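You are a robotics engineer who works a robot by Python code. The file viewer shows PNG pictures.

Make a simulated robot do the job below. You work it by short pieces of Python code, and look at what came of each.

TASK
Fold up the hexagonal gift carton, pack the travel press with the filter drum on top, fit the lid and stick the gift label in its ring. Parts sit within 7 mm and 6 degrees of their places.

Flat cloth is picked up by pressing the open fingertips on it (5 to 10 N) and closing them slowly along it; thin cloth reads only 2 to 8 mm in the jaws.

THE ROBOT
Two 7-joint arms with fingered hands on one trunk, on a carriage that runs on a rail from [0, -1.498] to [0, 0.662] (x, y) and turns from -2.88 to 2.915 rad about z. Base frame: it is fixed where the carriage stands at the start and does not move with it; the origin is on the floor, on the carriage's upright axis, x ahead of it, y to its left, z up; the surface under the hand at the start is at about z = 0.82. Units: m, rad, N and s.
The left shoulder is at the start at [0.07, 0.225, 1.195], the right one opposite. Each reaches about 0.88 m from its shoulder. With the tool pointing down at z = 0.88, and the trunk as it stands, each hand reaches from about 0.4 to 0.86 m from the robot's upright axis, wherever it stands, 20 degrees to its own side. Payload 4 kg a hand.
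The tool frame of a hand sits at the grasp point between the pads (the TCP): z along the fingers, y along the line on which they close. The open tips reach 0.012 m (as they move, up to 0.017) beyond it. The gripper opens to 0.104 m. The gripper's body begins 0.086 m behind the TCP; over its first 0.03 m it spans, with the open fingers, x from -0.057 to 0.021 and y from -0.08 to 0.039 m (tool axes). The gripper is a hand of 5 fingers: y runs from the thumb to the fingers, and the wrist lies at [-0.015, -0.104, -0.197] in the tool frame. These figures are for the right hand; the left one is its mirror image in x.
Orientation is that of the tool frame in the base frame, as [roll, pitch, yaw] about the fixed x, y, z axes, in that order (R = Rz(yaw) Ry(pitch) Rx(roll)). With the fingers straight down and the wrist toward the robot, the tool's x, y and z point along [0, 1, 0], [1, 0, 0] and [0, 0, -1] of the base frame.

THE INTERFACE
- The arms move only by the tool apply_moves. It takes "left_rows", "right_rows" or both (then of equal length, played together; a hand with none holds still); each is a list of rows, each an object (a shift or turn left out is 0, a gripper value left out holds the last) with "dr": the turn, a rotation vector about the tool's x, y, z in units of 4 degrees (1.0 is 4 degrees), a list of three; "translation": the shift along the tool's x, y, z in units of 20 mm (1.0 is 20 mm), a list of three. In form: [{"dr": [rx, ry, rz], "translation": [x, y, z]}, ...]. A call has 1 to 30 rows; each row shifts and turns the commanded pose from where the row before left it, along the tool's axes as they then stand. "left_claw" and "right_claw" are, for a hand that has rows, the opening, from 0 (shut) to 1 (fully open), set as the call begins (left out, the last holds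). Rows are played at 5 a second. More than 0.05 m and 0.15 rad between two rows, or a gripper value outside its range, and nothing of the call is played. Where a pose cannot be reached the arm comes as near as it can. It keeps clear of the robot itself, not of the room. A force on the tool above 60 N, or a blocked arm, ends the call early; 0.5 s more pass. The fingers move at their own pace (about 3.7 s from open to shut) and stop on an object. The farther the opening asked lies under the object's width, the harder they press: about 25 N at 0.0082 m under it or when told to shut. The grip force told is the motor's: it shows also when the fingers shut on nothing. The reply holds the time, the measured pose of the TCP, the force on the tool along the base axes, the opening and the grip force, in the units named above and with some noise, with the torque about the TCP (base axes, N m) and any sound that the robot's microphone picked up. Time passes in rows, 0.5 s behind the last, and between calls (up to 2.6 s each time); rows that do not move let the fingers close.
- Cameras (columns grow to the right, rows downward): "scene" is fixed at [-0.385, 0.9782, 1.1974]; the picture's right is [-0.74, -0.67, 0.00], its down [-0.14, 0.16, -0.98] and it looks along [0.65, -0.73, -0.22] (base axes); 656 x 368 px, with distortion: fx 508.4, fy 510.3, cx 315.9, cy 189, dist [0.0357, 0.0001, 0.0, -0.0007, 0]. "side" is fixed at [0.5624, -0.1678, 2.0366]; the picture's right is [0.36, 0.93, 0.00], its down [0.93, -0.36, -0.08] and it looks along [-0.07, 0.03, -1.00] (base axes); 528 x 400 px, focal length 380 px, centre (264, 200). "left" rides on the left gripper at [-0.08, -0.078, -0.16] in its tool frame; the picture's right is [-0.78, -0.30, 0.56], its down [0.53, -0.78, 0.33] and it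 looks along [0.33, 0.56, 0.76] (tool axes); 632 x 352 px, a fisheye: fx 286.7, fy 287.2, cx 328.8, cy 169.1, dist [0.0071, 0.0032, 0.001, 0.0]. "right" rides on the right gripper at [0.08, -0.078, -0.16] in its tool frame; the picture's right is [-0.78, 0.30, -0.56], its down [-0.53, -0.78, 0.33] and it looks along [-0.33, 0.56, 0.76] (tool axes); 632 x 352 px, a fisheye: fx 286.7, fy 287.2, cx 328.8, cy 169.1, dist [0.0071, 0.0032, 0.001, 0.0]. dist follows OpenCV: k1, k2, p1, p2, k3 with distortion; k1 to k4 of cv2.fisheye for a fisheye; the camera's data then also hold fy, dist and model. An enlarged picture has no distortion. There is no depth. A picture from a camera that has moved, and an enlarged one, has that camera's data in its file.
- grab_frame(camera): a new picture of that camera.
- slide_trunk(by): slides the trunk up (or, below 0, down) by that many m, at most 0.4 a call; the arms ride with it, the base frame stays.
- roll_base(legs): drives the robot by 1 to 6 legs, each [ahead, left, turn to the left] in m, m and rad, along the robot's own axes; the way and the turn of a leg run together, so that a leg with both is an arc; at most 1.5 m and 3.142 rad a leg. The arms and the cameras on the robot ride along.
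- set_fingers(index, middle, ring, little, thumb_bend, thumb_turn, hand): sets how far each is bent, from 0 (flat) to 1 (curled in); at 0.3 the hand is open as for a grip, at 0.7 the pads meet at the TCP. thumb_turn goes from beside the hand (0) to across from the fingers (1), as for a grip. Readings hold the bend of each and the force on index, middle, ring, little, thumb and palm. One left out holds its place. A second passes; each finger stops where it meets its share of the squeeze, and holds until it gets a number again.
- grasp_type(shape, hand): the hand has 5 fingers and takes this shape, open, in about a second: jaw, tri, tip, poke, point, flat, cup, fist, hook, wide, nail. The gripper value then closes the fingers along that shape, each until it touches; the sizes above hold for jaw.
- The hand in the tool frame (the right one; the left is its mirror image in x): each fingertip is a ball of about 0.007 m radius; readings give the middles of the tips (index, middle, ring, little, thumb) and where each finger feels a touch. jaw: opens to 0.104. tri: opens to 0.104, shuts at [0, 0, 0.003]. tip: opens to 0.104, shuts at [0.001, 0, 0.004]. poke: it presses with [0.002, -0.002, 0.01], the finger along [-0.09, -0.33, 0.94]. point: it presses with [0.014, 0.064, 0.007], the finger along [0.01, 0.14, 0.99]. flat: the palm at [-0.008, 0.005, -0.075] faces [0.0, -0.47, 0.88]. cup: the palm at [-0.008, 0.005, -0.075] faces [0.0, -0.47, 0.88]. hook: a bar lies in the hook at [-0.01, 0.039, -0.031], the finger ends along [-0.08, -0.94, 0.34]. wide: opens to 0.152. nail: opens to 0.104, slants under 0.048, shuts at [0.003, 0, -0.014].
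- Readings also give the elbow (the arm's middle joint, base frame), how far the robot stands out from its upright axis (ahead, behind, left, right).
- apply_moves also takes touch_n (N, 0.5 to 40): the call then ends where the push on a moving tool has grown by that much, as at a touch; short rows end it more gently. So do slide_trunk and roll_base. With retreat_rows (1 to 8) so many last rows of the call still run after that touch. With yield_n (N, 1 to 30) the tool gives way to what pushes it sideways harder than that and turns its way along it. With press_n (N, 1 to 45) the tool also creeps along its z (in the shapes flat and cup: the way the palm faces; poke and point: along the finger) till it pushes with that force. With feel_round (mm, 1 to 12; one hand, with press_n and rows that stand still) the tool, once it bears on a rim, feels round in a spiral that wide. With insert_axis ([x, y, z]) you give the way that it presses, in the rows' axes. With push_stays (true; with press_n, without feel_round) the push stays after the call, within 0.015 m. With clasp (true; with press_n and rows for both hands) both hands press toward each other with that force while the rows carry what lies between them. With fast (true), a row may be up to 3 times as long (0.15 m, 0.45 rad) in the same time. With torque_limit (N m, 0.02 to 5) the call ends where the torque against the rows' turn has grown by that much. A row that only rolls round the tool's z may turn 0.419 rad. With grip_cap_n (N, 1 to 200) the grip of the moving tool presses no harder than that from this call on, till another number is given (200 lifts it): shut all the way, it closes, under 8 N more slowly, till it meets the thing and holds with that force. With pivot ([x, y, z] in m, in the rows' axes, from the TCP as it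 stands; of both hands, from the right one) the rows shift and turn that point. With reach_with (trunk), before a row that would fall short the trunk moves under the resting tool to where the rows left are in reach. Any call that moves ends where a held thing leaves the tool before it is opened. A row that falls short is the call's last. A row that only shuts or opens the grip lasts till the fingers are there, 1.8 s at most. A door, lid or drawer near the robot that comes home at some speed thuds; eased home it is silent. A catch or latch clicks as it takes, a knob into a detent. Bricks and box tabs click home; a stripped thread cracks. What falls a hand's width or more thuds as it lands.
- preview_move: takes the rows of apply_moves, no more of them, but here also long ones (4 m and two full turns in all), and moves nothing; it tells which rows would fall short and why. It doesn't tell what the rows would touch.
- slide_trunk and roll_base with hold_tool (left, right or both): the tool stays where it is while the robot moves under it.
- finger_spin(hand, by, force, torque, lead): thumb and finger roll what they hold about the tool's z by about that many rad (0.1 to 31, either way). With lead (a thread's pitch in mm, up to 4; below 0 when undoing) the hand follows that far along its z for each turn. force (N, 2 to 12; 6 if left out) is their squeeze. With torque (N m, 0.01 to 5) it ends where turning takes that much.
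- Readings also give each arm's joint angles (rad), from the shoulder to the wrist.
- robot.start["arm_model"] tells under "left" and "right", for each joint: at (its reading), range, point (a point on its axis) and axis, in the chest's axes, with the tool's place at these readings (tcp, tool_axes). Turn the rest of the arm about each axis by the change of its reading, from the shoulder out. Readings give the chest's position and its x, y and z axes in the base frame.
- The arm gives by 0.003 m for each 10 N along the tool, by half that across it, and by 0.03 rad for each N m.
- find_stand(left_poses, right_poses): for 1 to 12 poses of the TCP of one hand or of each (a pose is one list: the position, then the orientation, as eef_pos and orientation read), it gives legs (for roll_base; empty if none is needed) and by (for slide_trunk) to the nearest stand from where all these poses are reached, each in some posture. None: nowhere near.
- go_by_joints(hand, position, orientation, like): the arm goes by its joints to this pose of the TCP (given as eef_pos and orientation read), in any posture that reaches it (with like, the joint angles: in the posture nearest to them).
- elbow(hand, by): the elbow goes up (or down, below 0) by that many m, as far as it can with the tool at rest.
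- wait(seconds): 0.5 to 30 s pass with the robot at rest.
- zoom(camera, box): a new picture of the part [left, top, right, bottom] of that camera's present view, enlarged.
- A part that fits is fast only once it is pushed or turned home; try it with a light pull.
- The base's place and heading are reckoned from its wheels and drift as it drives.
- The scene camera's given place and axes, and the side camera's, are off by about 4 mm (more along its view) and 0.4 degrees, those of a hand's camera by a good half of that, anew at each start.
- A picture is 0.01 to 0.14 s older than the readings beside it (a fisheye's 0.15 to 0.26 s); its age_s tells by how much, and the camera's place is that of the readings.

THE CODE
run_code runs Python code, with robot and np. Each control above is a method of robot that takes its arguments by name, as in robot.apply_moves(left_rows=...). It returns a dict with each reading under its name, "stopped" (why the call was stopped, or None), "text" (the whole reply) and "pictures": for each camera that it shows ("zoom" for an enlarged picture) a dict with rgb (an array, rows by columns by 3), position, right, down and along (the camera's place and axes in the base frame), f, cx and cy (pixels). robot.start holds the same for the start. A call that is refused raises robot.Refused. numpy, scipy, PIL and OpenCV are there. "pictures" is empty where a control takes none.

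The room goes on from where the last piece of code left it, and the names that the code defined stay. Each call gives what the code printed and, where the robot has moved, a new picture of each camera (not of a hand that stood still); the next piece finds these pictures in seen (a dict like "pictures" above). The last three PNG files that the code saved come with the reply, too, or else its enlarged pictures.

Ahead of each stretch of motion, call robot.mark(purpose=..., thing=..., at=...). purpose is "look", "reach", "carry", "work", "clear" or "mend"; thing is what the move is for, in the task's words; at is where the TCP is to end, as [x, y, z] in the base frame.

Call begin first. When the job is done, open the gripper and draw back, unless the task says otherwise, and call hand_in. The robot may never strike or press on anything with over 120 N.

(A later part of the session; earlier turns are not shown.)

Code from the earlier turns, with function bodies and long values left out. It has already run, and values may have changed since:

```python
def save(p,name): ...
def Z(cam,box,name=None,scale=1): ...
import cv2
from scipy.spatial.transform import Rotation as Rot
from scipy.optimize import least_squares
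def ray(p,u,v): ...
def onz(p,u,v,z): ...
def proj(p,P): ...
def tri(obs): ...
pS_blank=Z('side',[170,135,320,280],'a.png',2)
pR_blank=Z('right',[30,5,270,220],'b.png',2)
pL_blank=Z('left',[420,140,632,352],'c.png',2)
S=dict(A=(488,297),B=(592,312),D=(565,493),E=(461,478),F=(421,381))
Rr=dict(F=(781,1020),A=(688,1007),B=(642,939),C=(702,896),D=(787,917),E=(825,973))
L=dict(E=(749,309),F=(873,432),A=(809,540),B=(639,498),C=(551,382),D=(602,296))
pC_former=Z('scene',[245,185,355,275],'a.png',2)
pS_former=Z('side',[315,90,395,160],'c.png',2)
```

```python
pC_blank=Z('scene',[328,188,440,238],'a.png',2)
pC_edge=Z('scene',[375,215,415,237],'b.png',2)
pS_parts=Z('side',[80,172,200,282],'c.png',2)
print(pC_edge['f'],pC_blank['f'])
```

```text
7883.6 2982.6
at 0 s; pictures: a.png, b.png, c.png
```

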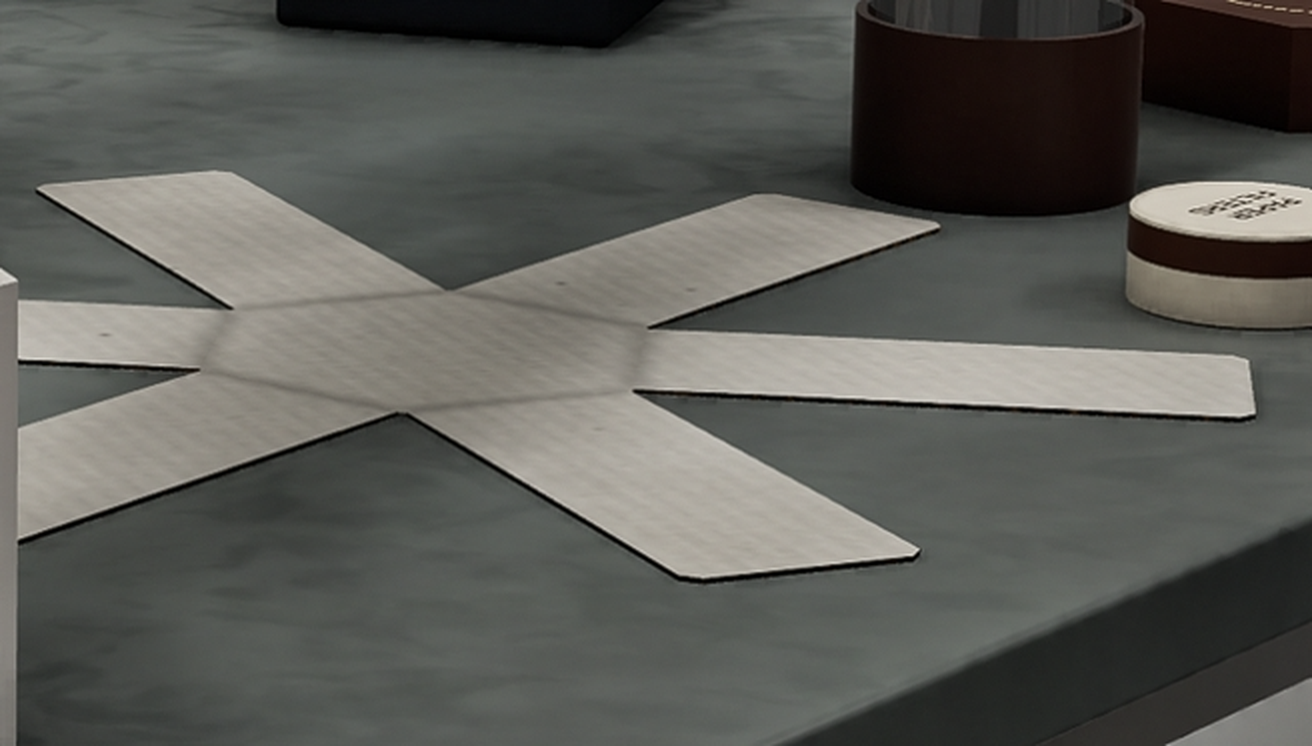

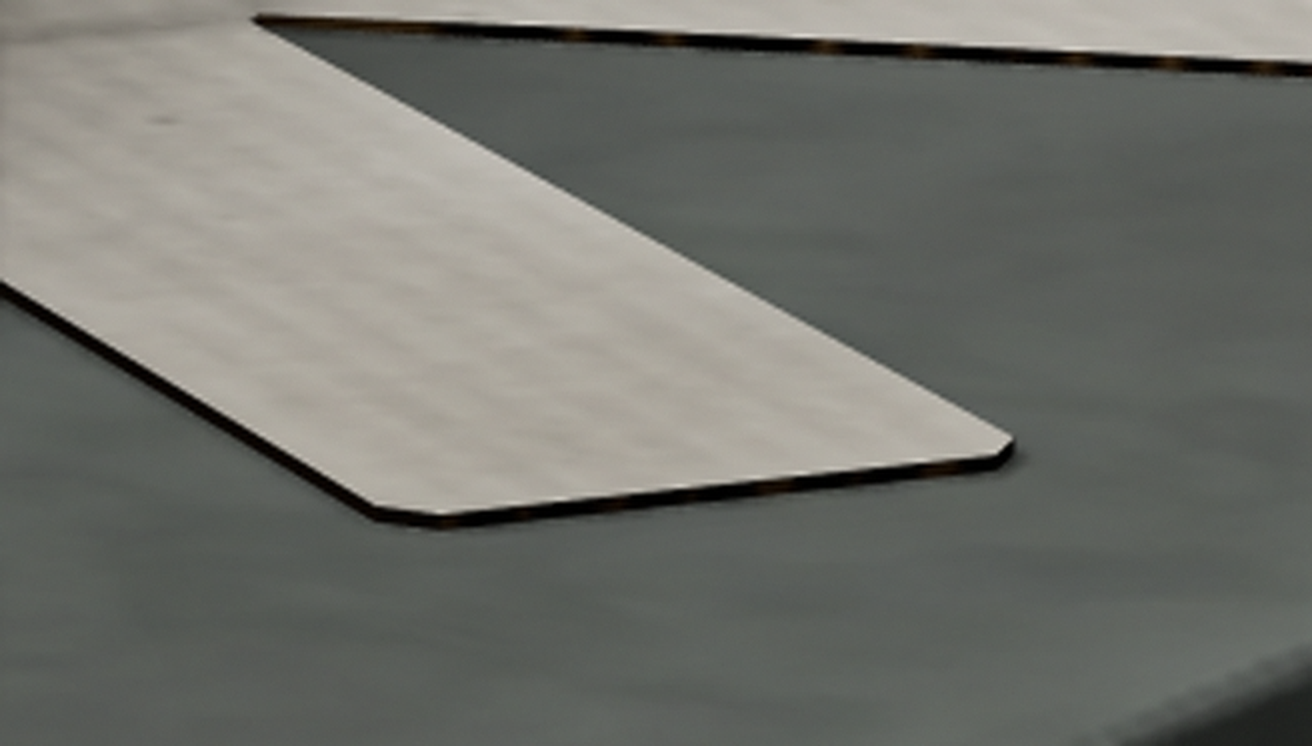

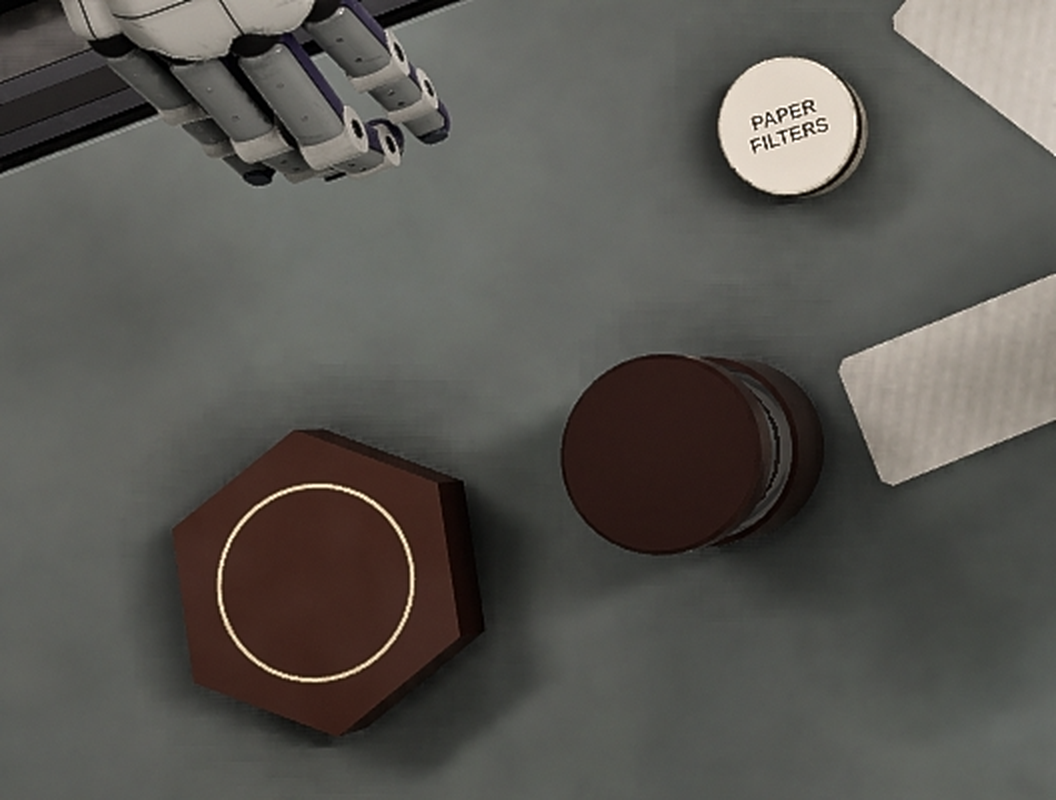

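```python
pC_parts=Z('scene',[345,145,465,215],'a.png',2)
pR_parts=Z('right',[225,70,405,260],'b.png',2)
pC_hand=Z('scene',[240,0,380,120],'c.png',2)
```

```text
at 0 s; pictures: a.png, b.png, c.png
```

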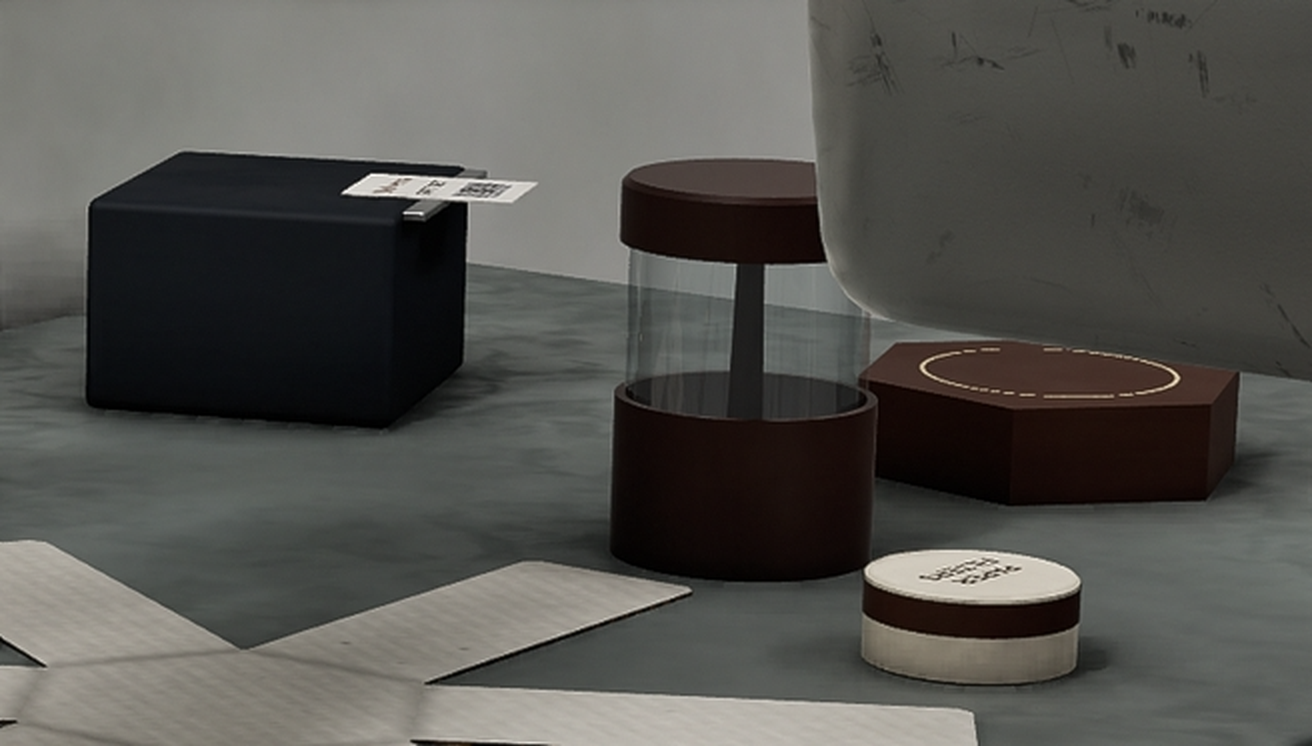

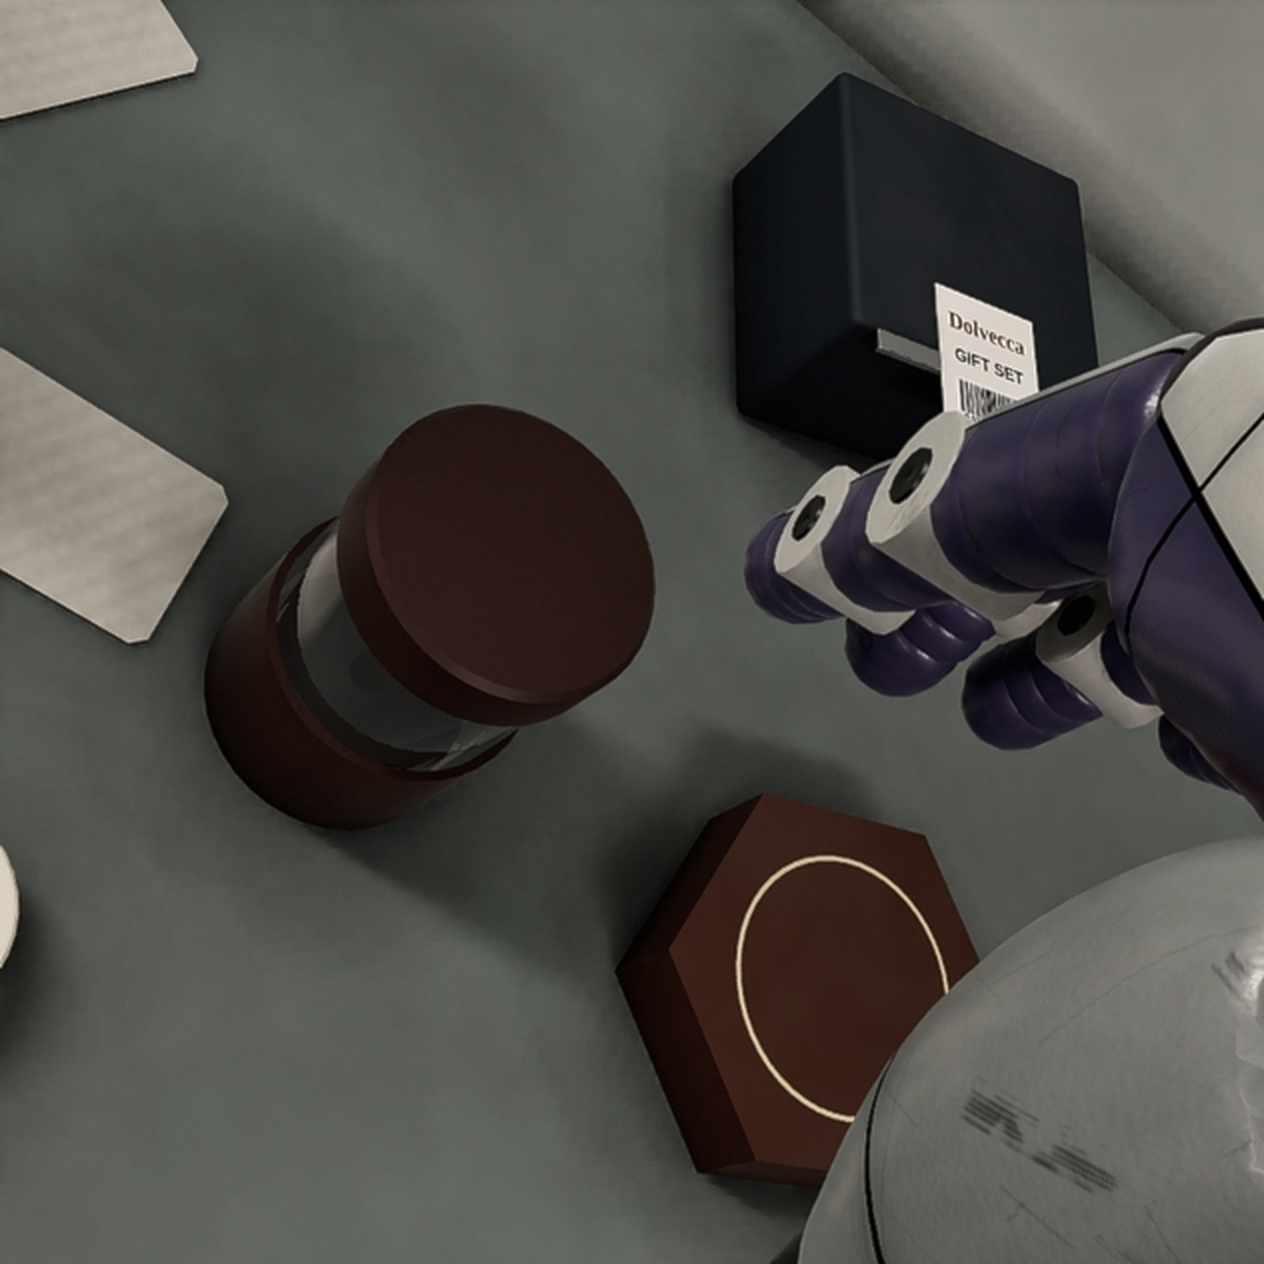

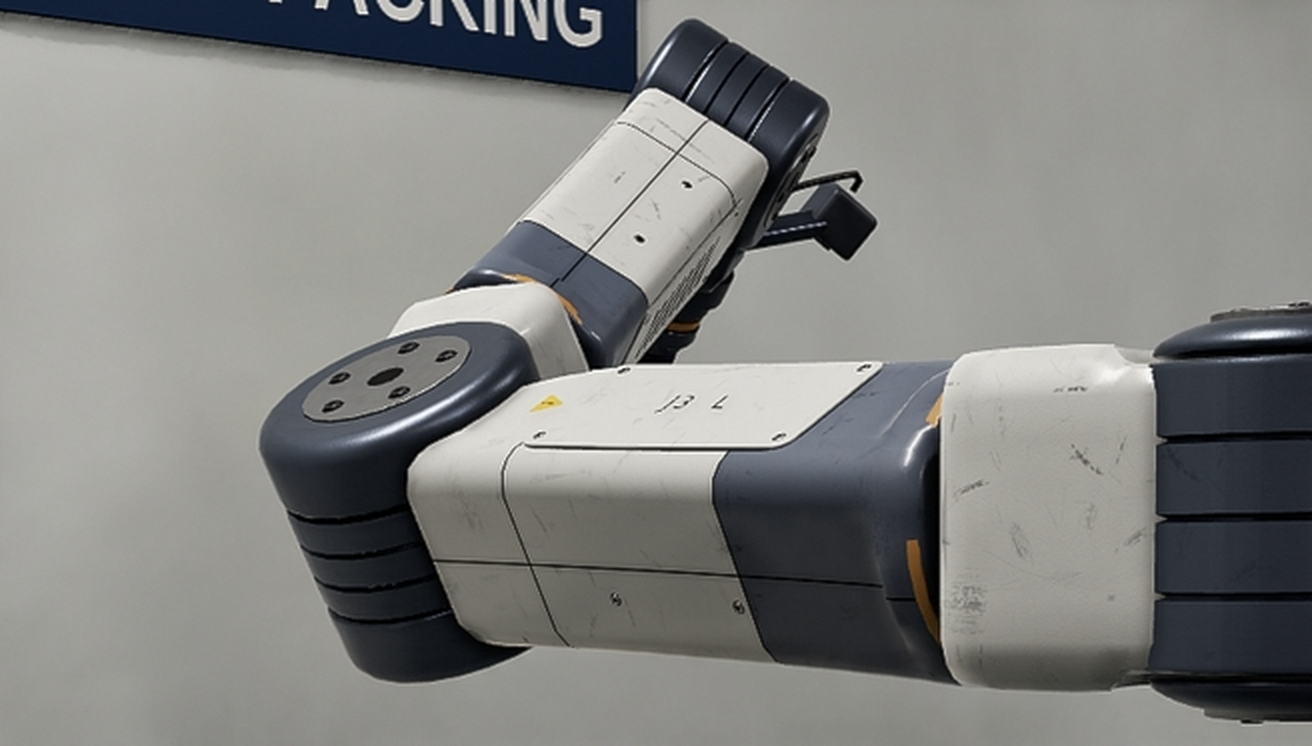

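```python
pS_label=Z('side',[110,285,200,365])
OBS=[]
def add(cam,p,d,s=2):
    for k,(u,v) in d.items(): OBS.append((cam,p,k,u/s,v/s))
add('side',pS_blank,S);add('right',pR_blank,Rr);add('left',pL_blank,L)
add('scene',pC_blank,dict(B=(402,411),A=(634,390),F=(648,327),E=(445,291),D=(234,309),C=(200,369)))
add('scene',pC_former,dict(P1=(368,209),P2=(686,227),P3=(902,168),P4=(805,99),P5=(523,86),P6=(300,136),P2b=(690,639),P3b=(900,559),P6b=(310,518)))
add('side',pS_former,dict(P2=(572,149),P3=(274,262),P4=(228,574),P3b=(203,380)))
add('left',pL_blank,dict(P4=(223,819),P5=(116,647),P6=(14,669),P3=(214,1067),P2=(74,1057),P5b=(190,586)))
add('right',pR_blank,dict(P5b=(143,614)))
add('side',pS_label,dict(L1=(392,190),L2=(276,297),L3=(411,450),L4=(528,342)))
add('scene',pC_parts,dict(L4=(342,194),L3=(371,173),L2=(538,182),L1=(512,203),K1=(1012,409),K1b=(1009,503),K6=(1213,404),K6b=(1208,498),K5=(1240,372),K3=(897,342)))
add('right',pR_parts,dict(L4=(935,284),L3=(1032,322),K1=(669,948),K1b=(615,971),K2=(763,795),K3=(924,834),K6=(755,1161),K6b=(698,1172)))
add('side',pS_parts,dict(K1=(439,483),K2=(459,636),K3=(336,736),K4=(193,682),K5=(173,529),K6=(296,431),K1b=(464,481),K2b=(484,630)))
CAMS=['scene','side','left','right']
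CORR={c:np.zeros(6) for c in CAMS}
def corr(cam,p,x=None):
    x=CORR[cam] if x is None else x
    Rm=np.stack([p['right'],p['down'],p['along']],1)
    q=dict(p); q['position']=np.array(p['position'])+Rm@x[:3]
    R2=Rm@Rot.from_rotvec(x[3:]).as_matrix()
    q['right'],q['down'],q['along']=R2[:,0],R2[:,1],R2[:,2]
    return q
def hexpt(c,R,a,z): return np.array([c[0]+R*np.cos(a),c[1]+R*np.sin(a),z])
d2r=np.pi/180
def model(g):
    zt=g[0];P={}
    for k,a in zip('DCBAFE',range(0,360,60)): P[k]=hexpt(g[1:3],g[3],g[4]+a*d2r,zt+0.0014)
    for k,a in zip(['P1','P2','P3','P4','P5','P6'],range(90,450,60)):
        P[k]=hexpt(g[5:7],g[7],g[8]+a*d2r,zt+g[9]);P[k+'b']=hexpt(g[5:7],g[7],g[8]+a*d2r,zt)
    for k,a in zip(['K2','K1','K6','K5','K4','K3'],range(45,405,60)):
        P[k]=hexpt(g[10:12],g[12],g[13]+a*d2r,zt+g[14]);P[k+'b']=hexpt(g[10:12],g[12],g[13]+a*d2r,zt)
    e=np.array([np.cos(g[18]),np.sin(g[18]),0]);n=np.array([-e[1],e[0],0])
    for k,(a,b) in dict(L1=(-1,1),L2=(-1,-1),L3=(1,-1),L4=(1,1)).items(): P[k]=g[15:18]+a*e*g[19]/2+b*n*g[20]/2
    return P
g0=np.array([0.825,0.476,-0.2,0.061,0,0.4,0.16,0.085,0,0.1,0.46,-0.68,0.067,0,0.03,0.68,-0.65,0.9,0.35,0.06,0.05])
def res(x):
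    g=x[:21];P=model(g);r=[]
    cx={c:x[21+6*i:27+6*i] for i,c in enumerate(CAMS)}
    for cam,p,k,u,v in OBS:
        r+=list((proj(corr(cam,p,cx[cam]),P[k])[0]-[u,v])/0.7)
    for c in CAMS:
        s=1 if c in('scene','side') else 0.55
        r+=list(cx[c][:3]/(np.array([.003,.003,.005])*s))+list(cx[c][3:]/(0.3*d2r*s))
    return np.array(r)
sol=least_squares(res,np.r_[g0,np.zeros(24)],x_scale=0.01)
g=sol.x[:21]
cov=np.linalg.inv(sol.jac.T@sol.jac)
for n,a,b in zip('zt bx by bR ba fx fy fR fa fh kx ky kR ka kh lx ly lz la ll lw'.split(),g,np.sqrt(np.diag(cov))): print(n,round(a,4),round(b,4))
for i,c in enumerate(CAMS): CORR[c]=sol.x[21+6*i:27+6*i];print(c,CORR[c][:3],CORR[c][3:]/d2r)
rr=sol.fun[:2*len(OBS)].reshape(-1,2)*0.7
print(np.sqrt((rr**2).mean()));print([(o[0],o[2],np.round(e,1)) for o,e in zip(OBS,rr) if np.abs(e).max()>1.2])
```

```text
zt 0.8223 0.0021
bx 0.4791 0.0015
by -0.1996 0.0013
bR 0.0617 0.0002
ba 0.0207 0.0026
fx 0.3916 0.0014
fy 0.1886 0.0017
fR 0.0835 0.0003
fa -0.0018 0.0021
fh 0.1094 0.0004
kx 0.4645 0.0017
ky -0.6364 0.002
kR 0.0659 0.0002
ka 0.0633 0.0026
kh 0.0312 0.0003
lx 0.6806 0.002
ly -0.5954 0.0019
lz 0.8975 0.002
la 0.383 0.0048
ll 0.0601 0.0004
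lw 0.0458 0.0004
scene [ 0.0018 -0.0047 -0.0021] [ 0.3668 -0.0778  0.0655]
side [-0.0008  0.002  -0.0057] [-0.1475  0.1424  0.124 ]
left [-0.0003  0.0018  0.0015] [ 0.0549 -0.1566  0.0288]
right [ 0.     -0.      0.0043] [-0.1126  0.0324  0.1436]
0.540908752209673
[('scene', 'E', array([ 2.1, -0.9])), ('scene', 'D', array([-1.2, -0.2])), ('scene', 'P5', array([-1.4, -0. ])), ('left', 'P5b', array([-0.1, -1.7])), ('scene', 'K5', array([ 0.5, -1.7]))]
at 0 s; pictures: 023_zoom.png
```

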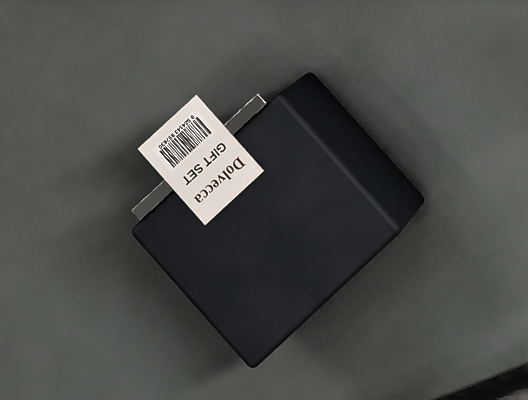

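```python
ZT=g[0]
cS=lambda p:corr('side',p); cC=lambda p:corr('scene',p); cR=lambda p:corr('right',p); cL=lambda p:corr('left',p)
def O(p,u,v,z,s=2): return onz(p,u/s,v/s,z)
def T(*obs,s=2): return tri([(p,u/s,v/s) for p,u,v in obs])
print('drum top',T((cS(pS_parts),788,125),(cC(pC_parts),972,575),(cR(pR_blank),862,1186)))
print('press top',T((cS(pS_parts),660,454),(cC(pC_parts),749,179),(cR(pR_parts),514,548)))
bc=np.array([g[1],g[2],ZT+.0014])
p=cS(pS_blank)
for uv in [(523,54),(530,47),(618,59),(624,66),(530,742),(521,751),(433,739),(426,731),(184,484),(218,566)]:
    X=O(p,*uv,ZT+.0014)-bc; print(uv,X,np.linalg.norm(X))
print('edge',O(p,0,165,ZT),O(p,440,2,ZT),O(cS(pS_former),0,170,ZT),O(cS(pS_former),455,0,ZT))
p0=cS(robot.start['pictures']['side'])
print('table corners',O(p0,33,209,ZT,1),O(p0,95,396,ZT,1),O(p0,486,245,ZT,1))
print('card corner',T((cR(pR_blank),414,705),(cL(pL_blank),267,476)))
pC_card=Z('scene',[100,115,300,270],'a.png',2);pS_card=Z('side',[310,80,510,250])
print('card top r',T((cR(pR_blank),509,135),(cC(pC_card),942,38),(cS(pS_card),270,726)))
print('card top l',T((cC(pC_card),206,94),(cS(pS_card),1013,503)))
print('card bot l',T((cC(pC_card),396,720),(cS(pS_card),694,335)))
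# former inner profile along P2 vertex (angle 150deg)
fc=np.array([g[5],g[6],0])
def onvert(p,u,v,ang):
    o,d=ray(p,u/2,v/2);n=np.array([-np.sin(ang*d2r),np.cos(ang*d2r),0]);t=((fc-o)@n)/(d@n);X=o+d*t
    return np.linalg.norm((X-fc)[:2])*np.cos(30*d2r),X[2]-ZT
for uv in [(8,838),(32,821)]: print('P1 left',onvert(cL(pL_blank),*uv,90))
for uv in [(84,1043),(87,1021),(101,968),(172,848)]: print('P2 left',onvert(cL(pL_blank),*uv,150))
for uv in [(797,102),(783,123),(765,179)]: print('P4 scene',onvert(cC(pC_former),*uv,270))
for uv in [(525,90),(527,110),(535,166)]: print('P5 scene',onvert(cC(pC_former),*uv,330))
for uv in [(288,272),(302,291),(311,323),(306,362)]: print('P3 side',onvert(cS(pS_former),*uv,210))
for uv in [(569,166),(562,193),(543,235),(515,281),(468,345)]: print('P2 side',onvert(cS(pS_former),*uv,150))
X=O(cS(pS_former),468,345,ZT);print(np.linalg.norm((X-fc)[:2])*np.cos(30*d2r))
```

```text
drum top (array([ 0.351 , -0.3818,  0.8475]), [0.000999822790731256, 3.632954805980705e-05, 0.0010022120594841055])
press top (array([ 0.4731, -0.4575,  0.939 ]), [0.0011684327128642965, 0.0008484818330442076, 0.0009208374682778205])
(523, 54) [-0.1887  0.0693  0.    ] 0.20101465735618354
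(530, 47) [-0.1911  0.0746  0.    ] 0.20517467017656452
(618, 59) [-0.1659  0.1204  0.    ] 0.2050026757440687
(624, 66) [-0.1607  0.1222  0.    ] 0.2019359229742975
(530, 742) [ 0.1872 -0.069   0.    ] 0.19952942875797663
(521, 751) [ 0.1901 -0.0757  0.    ] 0.20463765350386823
(433, 739) [ 0.1656 -0.1204  0.    ] 0.20478206756687126
(426, 731) [ 0.1599 -0.1226  0.    ] 0.20150299424584187
(184, 484) [-0.0229 -0.2036  0.    ] 0.2048934720412336
(218, 566) [ 0.0285 -0.2015  0.    ] 0.20354411040690265
edge [ 0.242  -0.44    0.8223] [ 0.2434 -0.165   0.8223] [0.2419 0.1147 0.8223] [0.2423 0.2553 0.8223]
table corners [ 0.2429 -0.8361  0.8223] [ 0.8616 -0.8406  0.8223] [0.8695 0.4756 0.8223]
card corner (array([0.5108, 0.0527, 0.8267]), [0.0012154229467515537, 0.001215422946751482])
card top r (array([0.6611, 0.0404, 1.0863]), [0.0002219308731047043, 0.00023300792966189654, 0.00017652570924066253])
card top l (array([0.6932, 0.457 , 1.0861]), [0.0013493715213564032, 0.0013493715213564873])
card bot l (array([0.5434, 0.469 , 0.828 ]), [0.0007121668762092505, 0.0007121668762089542])
P1 left (np.float64(0.06260638762789515), np.float64(0.1049623999053565))
P1 left (np.float64(0.056107894740372324), np.float64(0.09073385332841377))
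P2 left (np.float64(0.07280972771688629), np.float64(0.1014706505086852))
P2 left (np.float64(0.06669036285776989), np.float64(0.10036039348048253))
P2 left (np.float64(0.0555746026536458), np.float64(0.08971747898907168))
P2 left (np.float64(0.05361667878259447), np.float64(0.0023296318340758626))
P4 scene (np.float64(0.06985601667228544), np.float64(0.10910458648703003))
P4 scene (np.float64(0.06471782336170774), np.float64(0.10404983131378531))
P4 scene (np.float64(0.058125307513107745), np.float64(0.08919016710905214))
P5 scene (np.float64(0.06668945464556945), np.float64(0.10966890972635823))
P5 scene (np.float64(0.06499545703182094), np.float64(0.104228060189686))
P5 scene (np.float64(0.0578996521694963), np.float64(0.08966830633289846))
P3 side (np.float64(0.06843366357693982), np.float64(0.11035062771348214))
P3 side (np.float64(0.06343803601336884), np.float64(0.10566668906346022))
P3 side (np.float64(0.05771412523021497), np.float64(0.09081004730761355))
P3 side (np.float64(0.05361965639646167), np.float64(0.06429393871211608))
P2 side (np.float64(0.0684253040123831), np.float64(0.11018553949208576))
P2 side (np.float64(0.06326224743538024), np.float64(0.10615845389922318))
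P2 side (np.float64(0.05810592006727228), np.float64(0.0891837571470343))
P2 side (np.float64(0.054930751121459113), np.float64(0.06007594369100977))
P2 side (np.float64(0.053317594935008095), np.float64(0.004905248562485309))
0.0546874065550242
at 0 s; pictures: a.png
```

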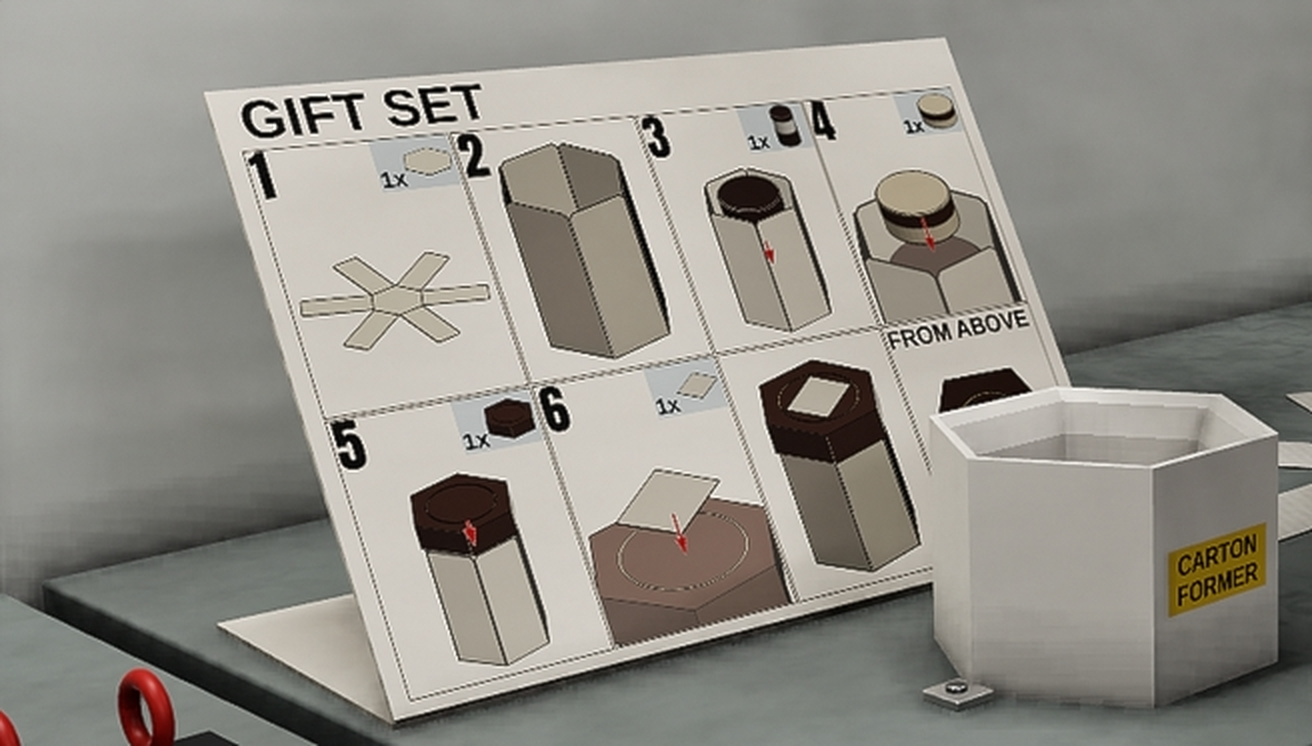

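```python
pS_rob=Z('side',[130,0,350,150],'a.png',2)
pC_rob=Z('scene',[380,0,656,368],'b.png',2)
pS_rh=Z('side',[30,80,170,205],'c.png',2)
AM=robot.start['arm_model']
def fk(hand,q,chest=np.array([0,0,1.1936]),full=False):
    m=AM[hand];Rm=np.eye(3);t=np.zeros(3);pts=[]
    for i in range(7):
        a=np.array(m['axis'][i]);a=a/np.linalg.norm(a);p=np.array(m['point'][i])
        pts.append(Rm@p+t+chest)
        Ri=Rot.from_rotvec(a*(q[i]-m['at'][i])).as_matrix()
        t=t+Rm@(p-Ri@p);Rm=Rm@Ri
    P=Rm@np.array(m['tcp'])+t+chest;Rt=Rm@np.array(m['tool_axes']).T
    return (P,Rt,np.array(pts)) if full else (P,Rt)
def ik(hand,P,Rt,q0,chest=np.array([0,0,1.1936]),w=0.002):
    rg=np.array(AM[hand]['range']);q0=np.clip(q0,rg[:,0]+1e-3,rg[:,1]-1e-3)
    def f(q):
        p,r=fk(hand,q,chest)
        return np.r_[p-P,0.3*Rot.from_matrix(r@Rt.T).as_rotvec(),w*(q-q0)]
    s=least_squares(f,q0,bounds=(rg[:,0],rg[:,1]))
    return s.x,np.linalg.norm(s.fun[:6])
def RZ(a): return Rot.from_euler('z',a,degrees=True).as_matrix()
def RX(a): return Rot.from_euler('x',a,degrees=True).as_matrix()
def RY(a): return Rot.from_euler('y',a,degrees=True).as_matrix()
RD=np.array([[0,1,0],[1,0,0],[0,0,-1.]])
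def down(yaw): return RZ(yaw)@RD
def palmup(yaw,pitch=0):  # z along yaw, y down; pitch>0 tips the fingers down
    return RZ(yaw)@RY(pitch)@np.array([[0,-1,0],[0,0,-1],[1,0,0.]]).T
def palmdown(yaw,pitch=0):
    return RZ(yaw)@RY(pitch)@np.array([[0,1,0],[0,0,1],[1,0,0.]]).T
def eul(Rm): return Rot.from_matrix(Rm).as_euler('xyz')
print(np.linalg.det(palmup(0)),np.linalg.det(palmdown(0)))
qR=np.array(robot.start['right_joint angles']);qL=np.array(robot.start['left_joint angles'])
rng=np.random.default_rng(0)
def sols(hand,P,Rt,dz=0,n=12,cy=0):
    rg=np.array(AM[hand]['range']);out=[]
    for i in range(n):
        q,e=ik(hand,np.array(P),Rt,rng.uniform(rg[:,0],rg[:,1])*0.8,np.array([0,cy,1.1936+dz]),w=0.0005)
        if e<1e-3: out.append((np.min(np.minimum(q-rg[:,0],rg[:,1]-q)),q,fk(hand,q,np.array([0,cy,1.1936+dz]),True)[2][3]))
    out.sort(key=lambda a:-a[0]);return out
for name,P,Rt in [('edge up',[0.225,-0.22,0.823],palmup(31)),('former up',[0.30,0.033,0.935],palmup(60)),('edge dn',[0.225,-0.22,0.823],palmdown(31)),('label up',[0.66,-0.603,0.8975],palmup(22,15))]:
    for dz in (0,0.15):
        print(name,dz)
        for m,q,e in sols('right',P,Rt,dz)[:3]: print('   ',round(m,2),q.round(2),e.round(2))
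```

```text
1.0 1.0
edge up 0
    0.12 [-0.23  1.43 -1.42  2.39 -1.29 -0.84 -1.27] [ 0.06 -0.56  1.13]
    0.12 [-0.15  1.43 -1.5   2.39 -1.29 -0.85 -1.27] [ 0.06 -0.56  1.13]
    0.12 [-0.02  1.43 -1.64  2.39 -1.29 -0.87 -1.26] [ 0.07 -0.56  1.13]
edge up 0.15
    0.64 [-0.51  1.03 -0.99  1.87 -1.58 -0.56 -1.05] [-0.01 -0.51  1.17]
    0.59 [-0.57  1.   -0.91  1.87 -1.61 -0.52 -1.05] [-0.02 -0.5   1.17]
    0.45 [ 0.37  1.04 -2.11  1.87  1.83  1.03  2.17] [ 0.13 -0.51  1.16]
former up 0
former up 0.15
    0.33 [-0.66 -0.03 -0.31  2.18  0.56 -0.98  2.07] [-0.12 -0.21  1.06]
    0.23 [-0.57  0.19 -0.45  2.18 -2.63  0.85 -0.8 ] [-0.1  -0.28  1.05]
    0.22 [-0.7  -0.18 -0.22  2.18  0.57 -1.07  1.91] [-0.13 -0.16  1.08]
edge dn 0
    0.44 [-0.72  0.69 -0.45  1.61  0.29  1.54 -0.04] [-0.09 -0.44  0.98]
    0.32 [-0.41  0.93 -1.    1.61  0.59  1.69 -0.34] [-0.01 -0.49  0.99]
    0.09 [ 0.17  0.99 -1.83  1.61 -2.29 -1.92  2.53] [ 0.1  -0.5   0.99]
edge dn 0.15
    0.06 [-0.33  0.29 -0.31  0.69 -0.02  1.95  0.2 ] [-0.02 -0.32  1.03]
    0.05 [-0.3   0.36 -0.55  0.69  0.17  1.95  0.11] [-0.01 -0.34  1.03]
    0.05 [-0.35  0.22 -0.11  0.69 -0.19  1.96  0.28] [-0.02 -0.3   1.02]
label up 0
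    0.76 [ 1.32  1.14 -1.71  0.8  -0.77  0.81 -1.08] [ 0.23 -0.52  1.15]
    0.76 [ 1.06  1.12 -1.19  0.8  -1.11  0.91 -0.98] [ 0.22 -0.52  1.12]
    0.76 [ 0.89  1.07 -0.81  0.8  -1.36  1.   -0.94] [ 0.21 -0.52  1.09]
label up 0.15
at 0 s; pictures: a.png, b.png, c.png
```

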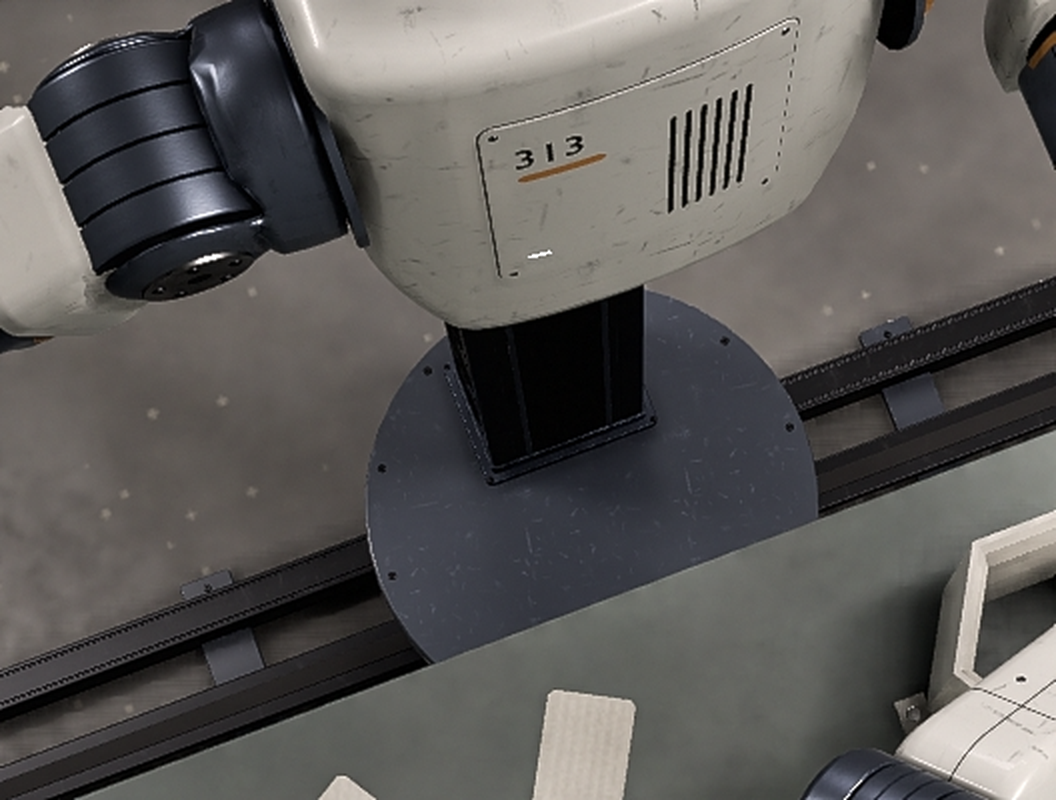

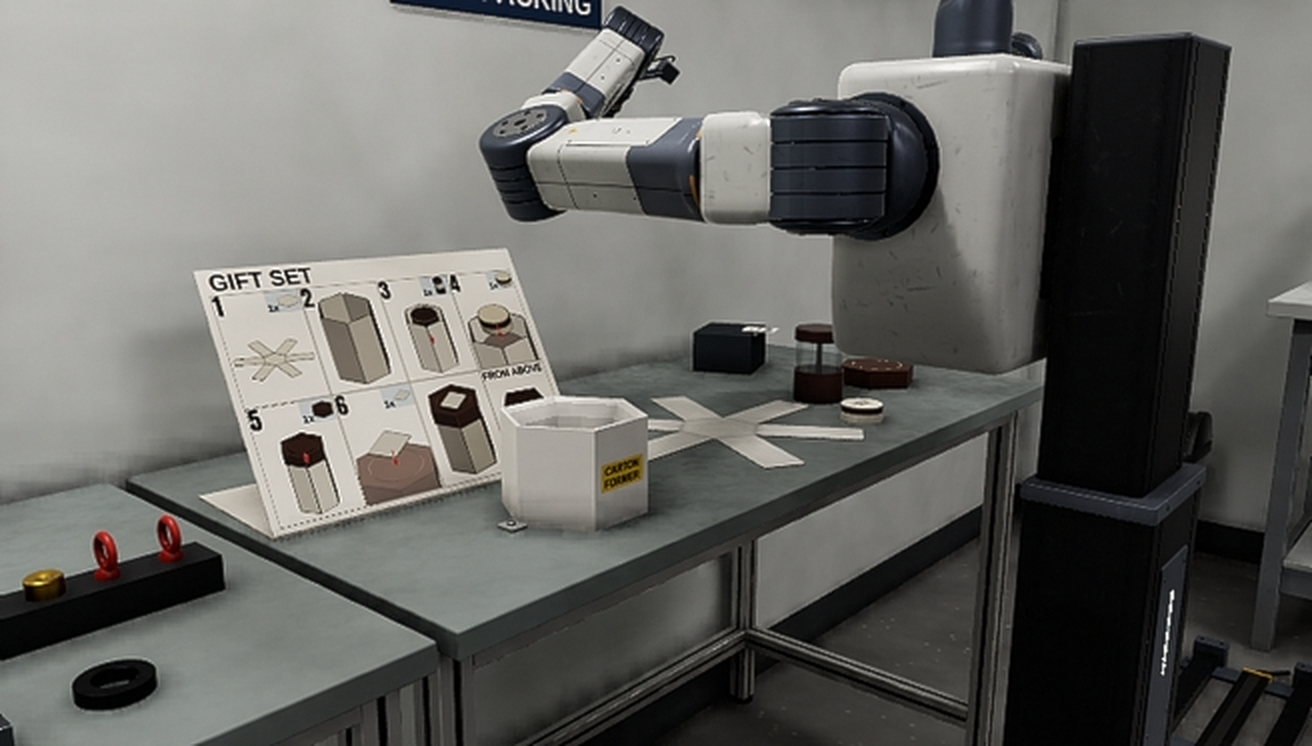

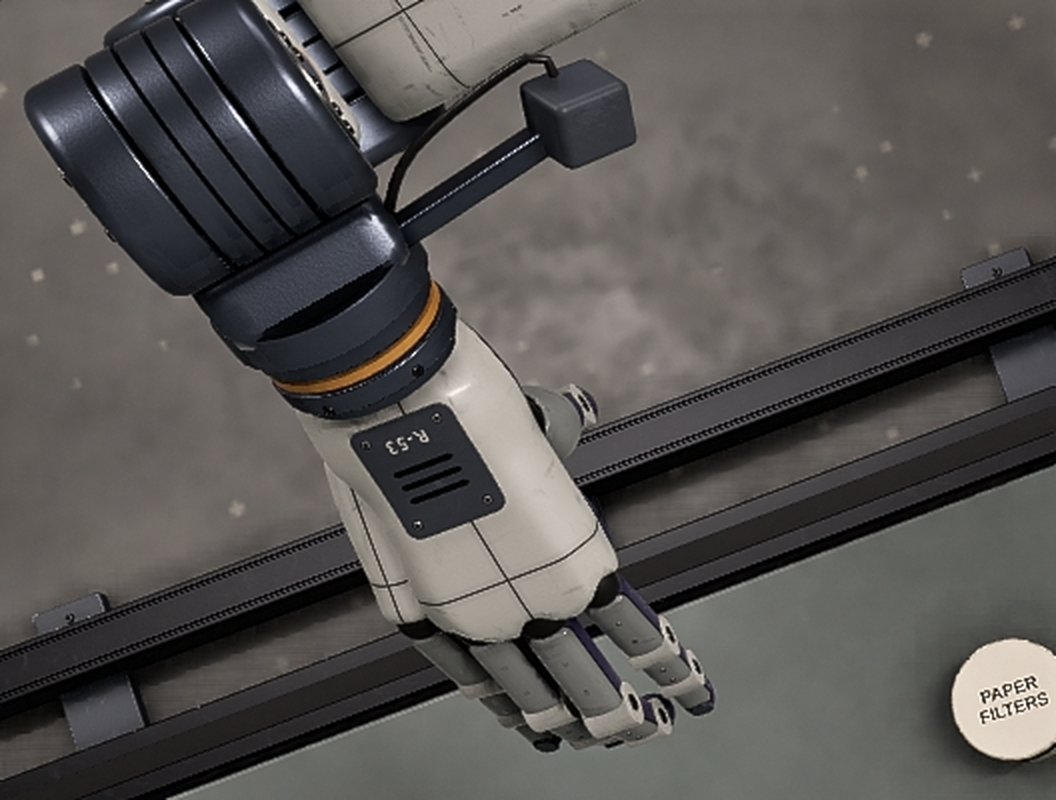

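```python
from scipy.spatial.transform import Slerp
from scipy.interpolate import PchipInterpolator
ST=dict(robot.start)
def meas(h,s=None):
    s=s or ST
    return np.array(s[h+'_eef_pos'],float),Rot.from_euler('xyz',s[h+'_orientation']).as_matrix()
CMD={h:meas(h) for h in('left','right')}
def torows(start,poses):
    P,Rm=start;rows=[]
    for p,r in poses:
        rows.append({'translation':[float(v) for v in Rm.T@(np.array(p)-P)/0.02],'dr':[float(v) for v in Rot.from_matrix(Rm.T@r).as_rotvec()/(4*d2r)]})
        P,Rm=np.array(p),r
    return rows
def ease(n,a=0.25):
    t=(np.arange(n)+0.5)/n; v=np.minimum(1,np.minimum(t,1-t)/a) if a>0 else np.ones(n)
    return np.cumsum(v)/v.sum()
def bez(pts,t):
    pts=[np.array(p,float) for p in pts]
    while len(pts)>1: pts=[(1-t)*a+t*b for a,b in zip(pts[:-1],pts[1:])]
    return pts[0]
def sample(fn,n=None,v=0.035,w=0.12,a=0.25):
    ts=np.linspace(0,1,201);ps=[fn(t) for t in ts]
    ds=[max(np.linalg.norm(b[0]-a_[0])/v,Rot.from_matrix(a_[1].T@b[1]).magnitude()/w,1e-9) for a_,b in zip(ps[:-1],ps[1:])]
    s=np.r_[0,np.cumsum(ds)]
    if n is None: n=max(2,int(np.ceil(s[-1]/(1-a))))
    return [fn(min(1,np.interp(e*s[-1],s,ts))) for e in ease(n,a)]
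def curve(start,P,Rm=None,via=(),r0=0,r1=1):
    Rm=start[1] if Rm is None else Rm
    rv=Rot.from_matrix(start[1].T@Rm).as_rotvec()
    return lambda t:(bez([start[0],*via,P],t),start[1]@Rot.from_rotvec(rv*np.clip((t-r0)/(r1-r0),0,1)).as_matrix())
def path(h,P,Rm=None,via=(),n=None,v=0.035,w=0.12,a=0.25,r0=0,r1=1,start=None):
    return sample(curve(start or CMD[h],P,Rm,via,r0,r1),n,v,w,a)
def show(r,hs=('left','right')):
    print('t',r.get('time_s'),'stopped:',r['stopped'])
    extra=[l for l in r['text'].split('\n') if not l.startswith(('left_','right_','time_s','chest axes','stands out','robot x'))]
    print(' | '.join(extra))
    for h in hs:
        if h+'_eef_pos' not in r: continue
        P,Rm=meas(h,r)
        print(h,'pos',P,'err',(P-CMD[h][0])*1000,'rot err deg',Rot.from_matrix(Rm@CMD[h][1].T).as_rotvec()/d2r)
        print('   ',{k[len(h)+1:]:(np.round(v,4).tolist() if not isinstance(v,(str,dict)) else v) for k,v in r.items() if k.startswith(h+'_') and k[len(h)+1:] not in('eef_pos','orientation')})
def upd(r):
    ST.update({k:v for k,v in r.items()});return r
def move(left=None,right=None,**kw):
    a={}
    for h,ps in(('left',left),('right',right)):
        if ps is not None: a[h+'_rows']=torows(CMD[h],ps)
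    r=upd(robot.apply_moves(**a,**kw))
    global LAST;LAST=r
    for h,ps in(('left',left),('right',right)):
        if ps is not None: CMD[h]=(np.array(ps[-1][0]),ps[-1][1]) if not r['stopped'] and 'press_n' not in kw else meas(h)
    try: show(r,[h for h,ps in(('left',left),('right',right)) if ps is not None])
    except Exception as e: print(r['text'])
    return r
def prev(left=None,right=None):
    a={h+'_rows':torows(CMD[h],ps) for h,ps in(('left',left),('right',right)) if ps is not None}
    for k,rows in a.items(): print(k,len(rows),'max step',max(np.linalg.norm(x['translation']) for x in rows)*.02,max(np.linalg.norm(x['dr']) for x in rows)*4*d2r)
    print(robot.preview_move(**a)['text'])
def dirv(a): return np.array([np.cos(a*d2r),np.sin(a*d2r),0])
ch=np.array([0,0,1.1936+0.15])
Bc=np.array([0.357,-0.134,ZT+0.0007])
Ppin=Bc-0.158*dirv(31.2); Ppre=Ppin-0.085*dirv(31.2)
print(Ppin,Ppre)
for qg in ([-0.51,1.03,-0.99,1.87,-1.58,-0.56,-1.05],[-0.51,1.03,-0.99,1.87,1.56,0.56,2.09]):
    qg,e=ik('right',Ppre,palmup(31.2),np.array(qg),ch);print(qg,e)
    for t in np.linspace(0,1,9):
        p,r,pts=fk('right',qR+(qg-qR)*t,ch,True);print('  ',p.round(2),r[:,2].round(2),r[:,1].round(2),pts[5].round(2))
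    q=qg
    for P,Rm,dz in [(Ppin,palmup(31.2),.15),(Ppin+[0,0,.17],palmup(31.2,-15),.25),([0.27,-0.08,1.0],palmup(45,-15),.25),([0.313,0.052,0.98],palmup(60,-15),.25),([0.313,0.052,0.935],palmup(60,0),.25)]:
        q,e=ik('right',np.array(P),Rm,q,np.array([0,0,1.1936+dz]));print('   ->',q.round(2),round(e,4),fk('right',q,np.array([0,0,1.1936+dz]),True)[2][[3,5]].round(2).tolist())
for P in ([0.479,-0.2,0.835],[0.357,-0.134,0.835]):
    print(ik('left',np.array(P),down(-55),qL,ch))
```

```text
[ 0.2219 -0.2158  0.823 ] [ 0.1491 -0.2599  0.823 ]
[-0.6001  1.1017 -1.0932  1.7872 -1.8157 -0.764  -0.8189] 1.671147932607362e-05
   [ 0.3  -0.45  1.28] [-0. -0. -1.] [ 1.  0. -0.] [ 0.2  -0.46  1.48]
   [ 0.36 -0.5   1.22] [-0.08 -0.21 -0.97] [ 0.99 -0.09 -0.06] [ 0.27 -0.47  1.42]
   [ 0.38 -0.56  1.15] [-0.18 -0.5  -0.84] [ 0.98 -0.11 -0.14] [ 0.32 -0.46  1.34]
   [ 0.39 -0.6   1.09] [-0.21 -0.8  -0.57] [ 0.96 -0.06 -0.27] [ 0.34 -0.44  1.25]
   [ 0.4  -0.61  1.05] [-0.06 -0.98 -0.19] [ 0.88  0.04 -0.46] [ 0.32 -0.42  1.15]
   [ 0.4  -0.58  1.  ] [ 0.3  -0.94  0.15] [ 0.72  0.12 -0.69] [ 0.27 -0.4   1.05]
   [ 0.38 -0.49  0.94] [ 0.73 -0.62  0.28] [ 0.46  0.15 -0.88] [ 0.19 -0.37  0.98]
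   [ 0.3  -0.38  0.87] [ 0.98 -0.08  0.18] [ 0.19  0.09 -0.98] [ 0.09 -0.36  0.94]
   [ 0.15 -0.26  0.82] [ 0.86  0.52 -0.  ] [-0. -0. -1.] [-0.03 -0.35  0.93]
   -> [-0.48  1.03 -1.03  1.87 -1.57 -0.58 -1.07] 0.0 [[-0.01, -0.51, 1.17], [0.05, -0.31, 0.93]]
   -> [-0.48  1.1  -1.1   1.91 -1.89 -0.82 -0.81] 0.0 [[-0.0, -0.52, 1.29], [0.03, -0.32, 1.04]]
   -> [-0.3   0.89 -1.09  1.98 -1.67 -0.41 -1.18] 0.0 [[0.01, -0.48, 1.22], [0.11, -0.22, 1.05]]
   -> [ 0.16  0.64 -1.41  1.8  -1.19 -0.27 -1.58] 0.0001 [[0.12, -0.41, 1.16], [0.19, -0.13, 1.03]]
   -> [ 0.47  0.59 -1.77  1.81 -0.57 -0.53 -1.91] 0.0 [[0.2, -0.4, 1.18], [0.2, -0.11, 1.04]]
[-0.6001  1.1016 -1.0931  1.787   1.3256  0.764   2.3231] 1.6737164335268124e-05
   [ 0.3  -0.45  1.28] [-0. -0. -1.] [ 1.  0. -0.] [ 0.2  -0.46  1.48]
   [ 0.37 -0.4   1.24] [ 0.    0.32 -0.95] [ 1.   -0.09 -0.03] [ 0.27 -0.47  1.42]
   [ 0.42 -0.35  1.18] [ 0.01  0.61 -0.79] [ 0.97 -0.21 -0.15] [ 0.32 -0.46  1.34]
   [ 0.45 -0.31  1.11] [ 0.07  0.81 -0.58] [ 0.89 -0.32 -0.34] [ 0.34 -0.44  1.25]
   [ 0.45 -0.28  1.03] [ 0.2   0.92 -0.35] [ 0.74 -0.37 -0.56] [ 0.32 -0.42  1.15]
   [ 0.41 -0.26  0.95] [ 0.37  0.91 -0.17] [ 0.55 -0.36 -0.75] [ 0.27 -0.4   1.05]
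   [ 0.35 -0.25  0.88] [ 0.56  0.83 -0.05] [ 0.34 -0.28 -0.89] [ 0.19 -0.37  0.98]
   [ 0.26 -0.25  0.84] [ 0.73  0.69 -0.  ] [ 0.15 -0.16 -0.98] [ 0.09 -0.36  0.94]
   [ 0.15 -0.26  0.82] [ 0.86  0.52 -0.  ] [-0. -0. -1.] [-0.03 -0.35  0.93]
   -> [-0.48  1.03 -1.03  1.87  1.58  0.58  2.08] 0.0 [[-0.01, -0.51, 1.17], [0.05, -0.31, 0.93]]
   -> [-0.48  1.1  -1.1   1.91  1.25  0.82  2.33] 0.0 [[-0.0, -0.52, 1.29], [0.03, -0.32, 1.04]]
   -> [-0.3   0.88 -1.09  1.98  1.47  0.41  1.96] 0.0 [[0.01, -0.48, 1.22], [0.11, -0.22, 1.05]]
   -> [ 0.16  0.64 -1.41  1.8   1.96  0.27  1.57] 0.0001 [[0.12, -0.41, 1.16], [0.19, -0.13, 1.03]]
   -> [ 0.47  0.59 -1.77  1.81  2.57  0.53  1.23] 0.0 [[0.2, -0.4, 1.18], [0.2, -0.11, 1.04]]
(array([ 0.8767, -0.0647, -1.5983,  1.1202,  0.6238, -0.7101,  0.491 ]), np.float64(3.280281749718428e-05))
(array([ 0.8034,  0.1963, -1.7418,  1.6664,  0.2856, -0.9039,  0.8715]), np.float64(2.813793487502869e-05))
at 0 s; pictures: none, as the robot has not moved
```

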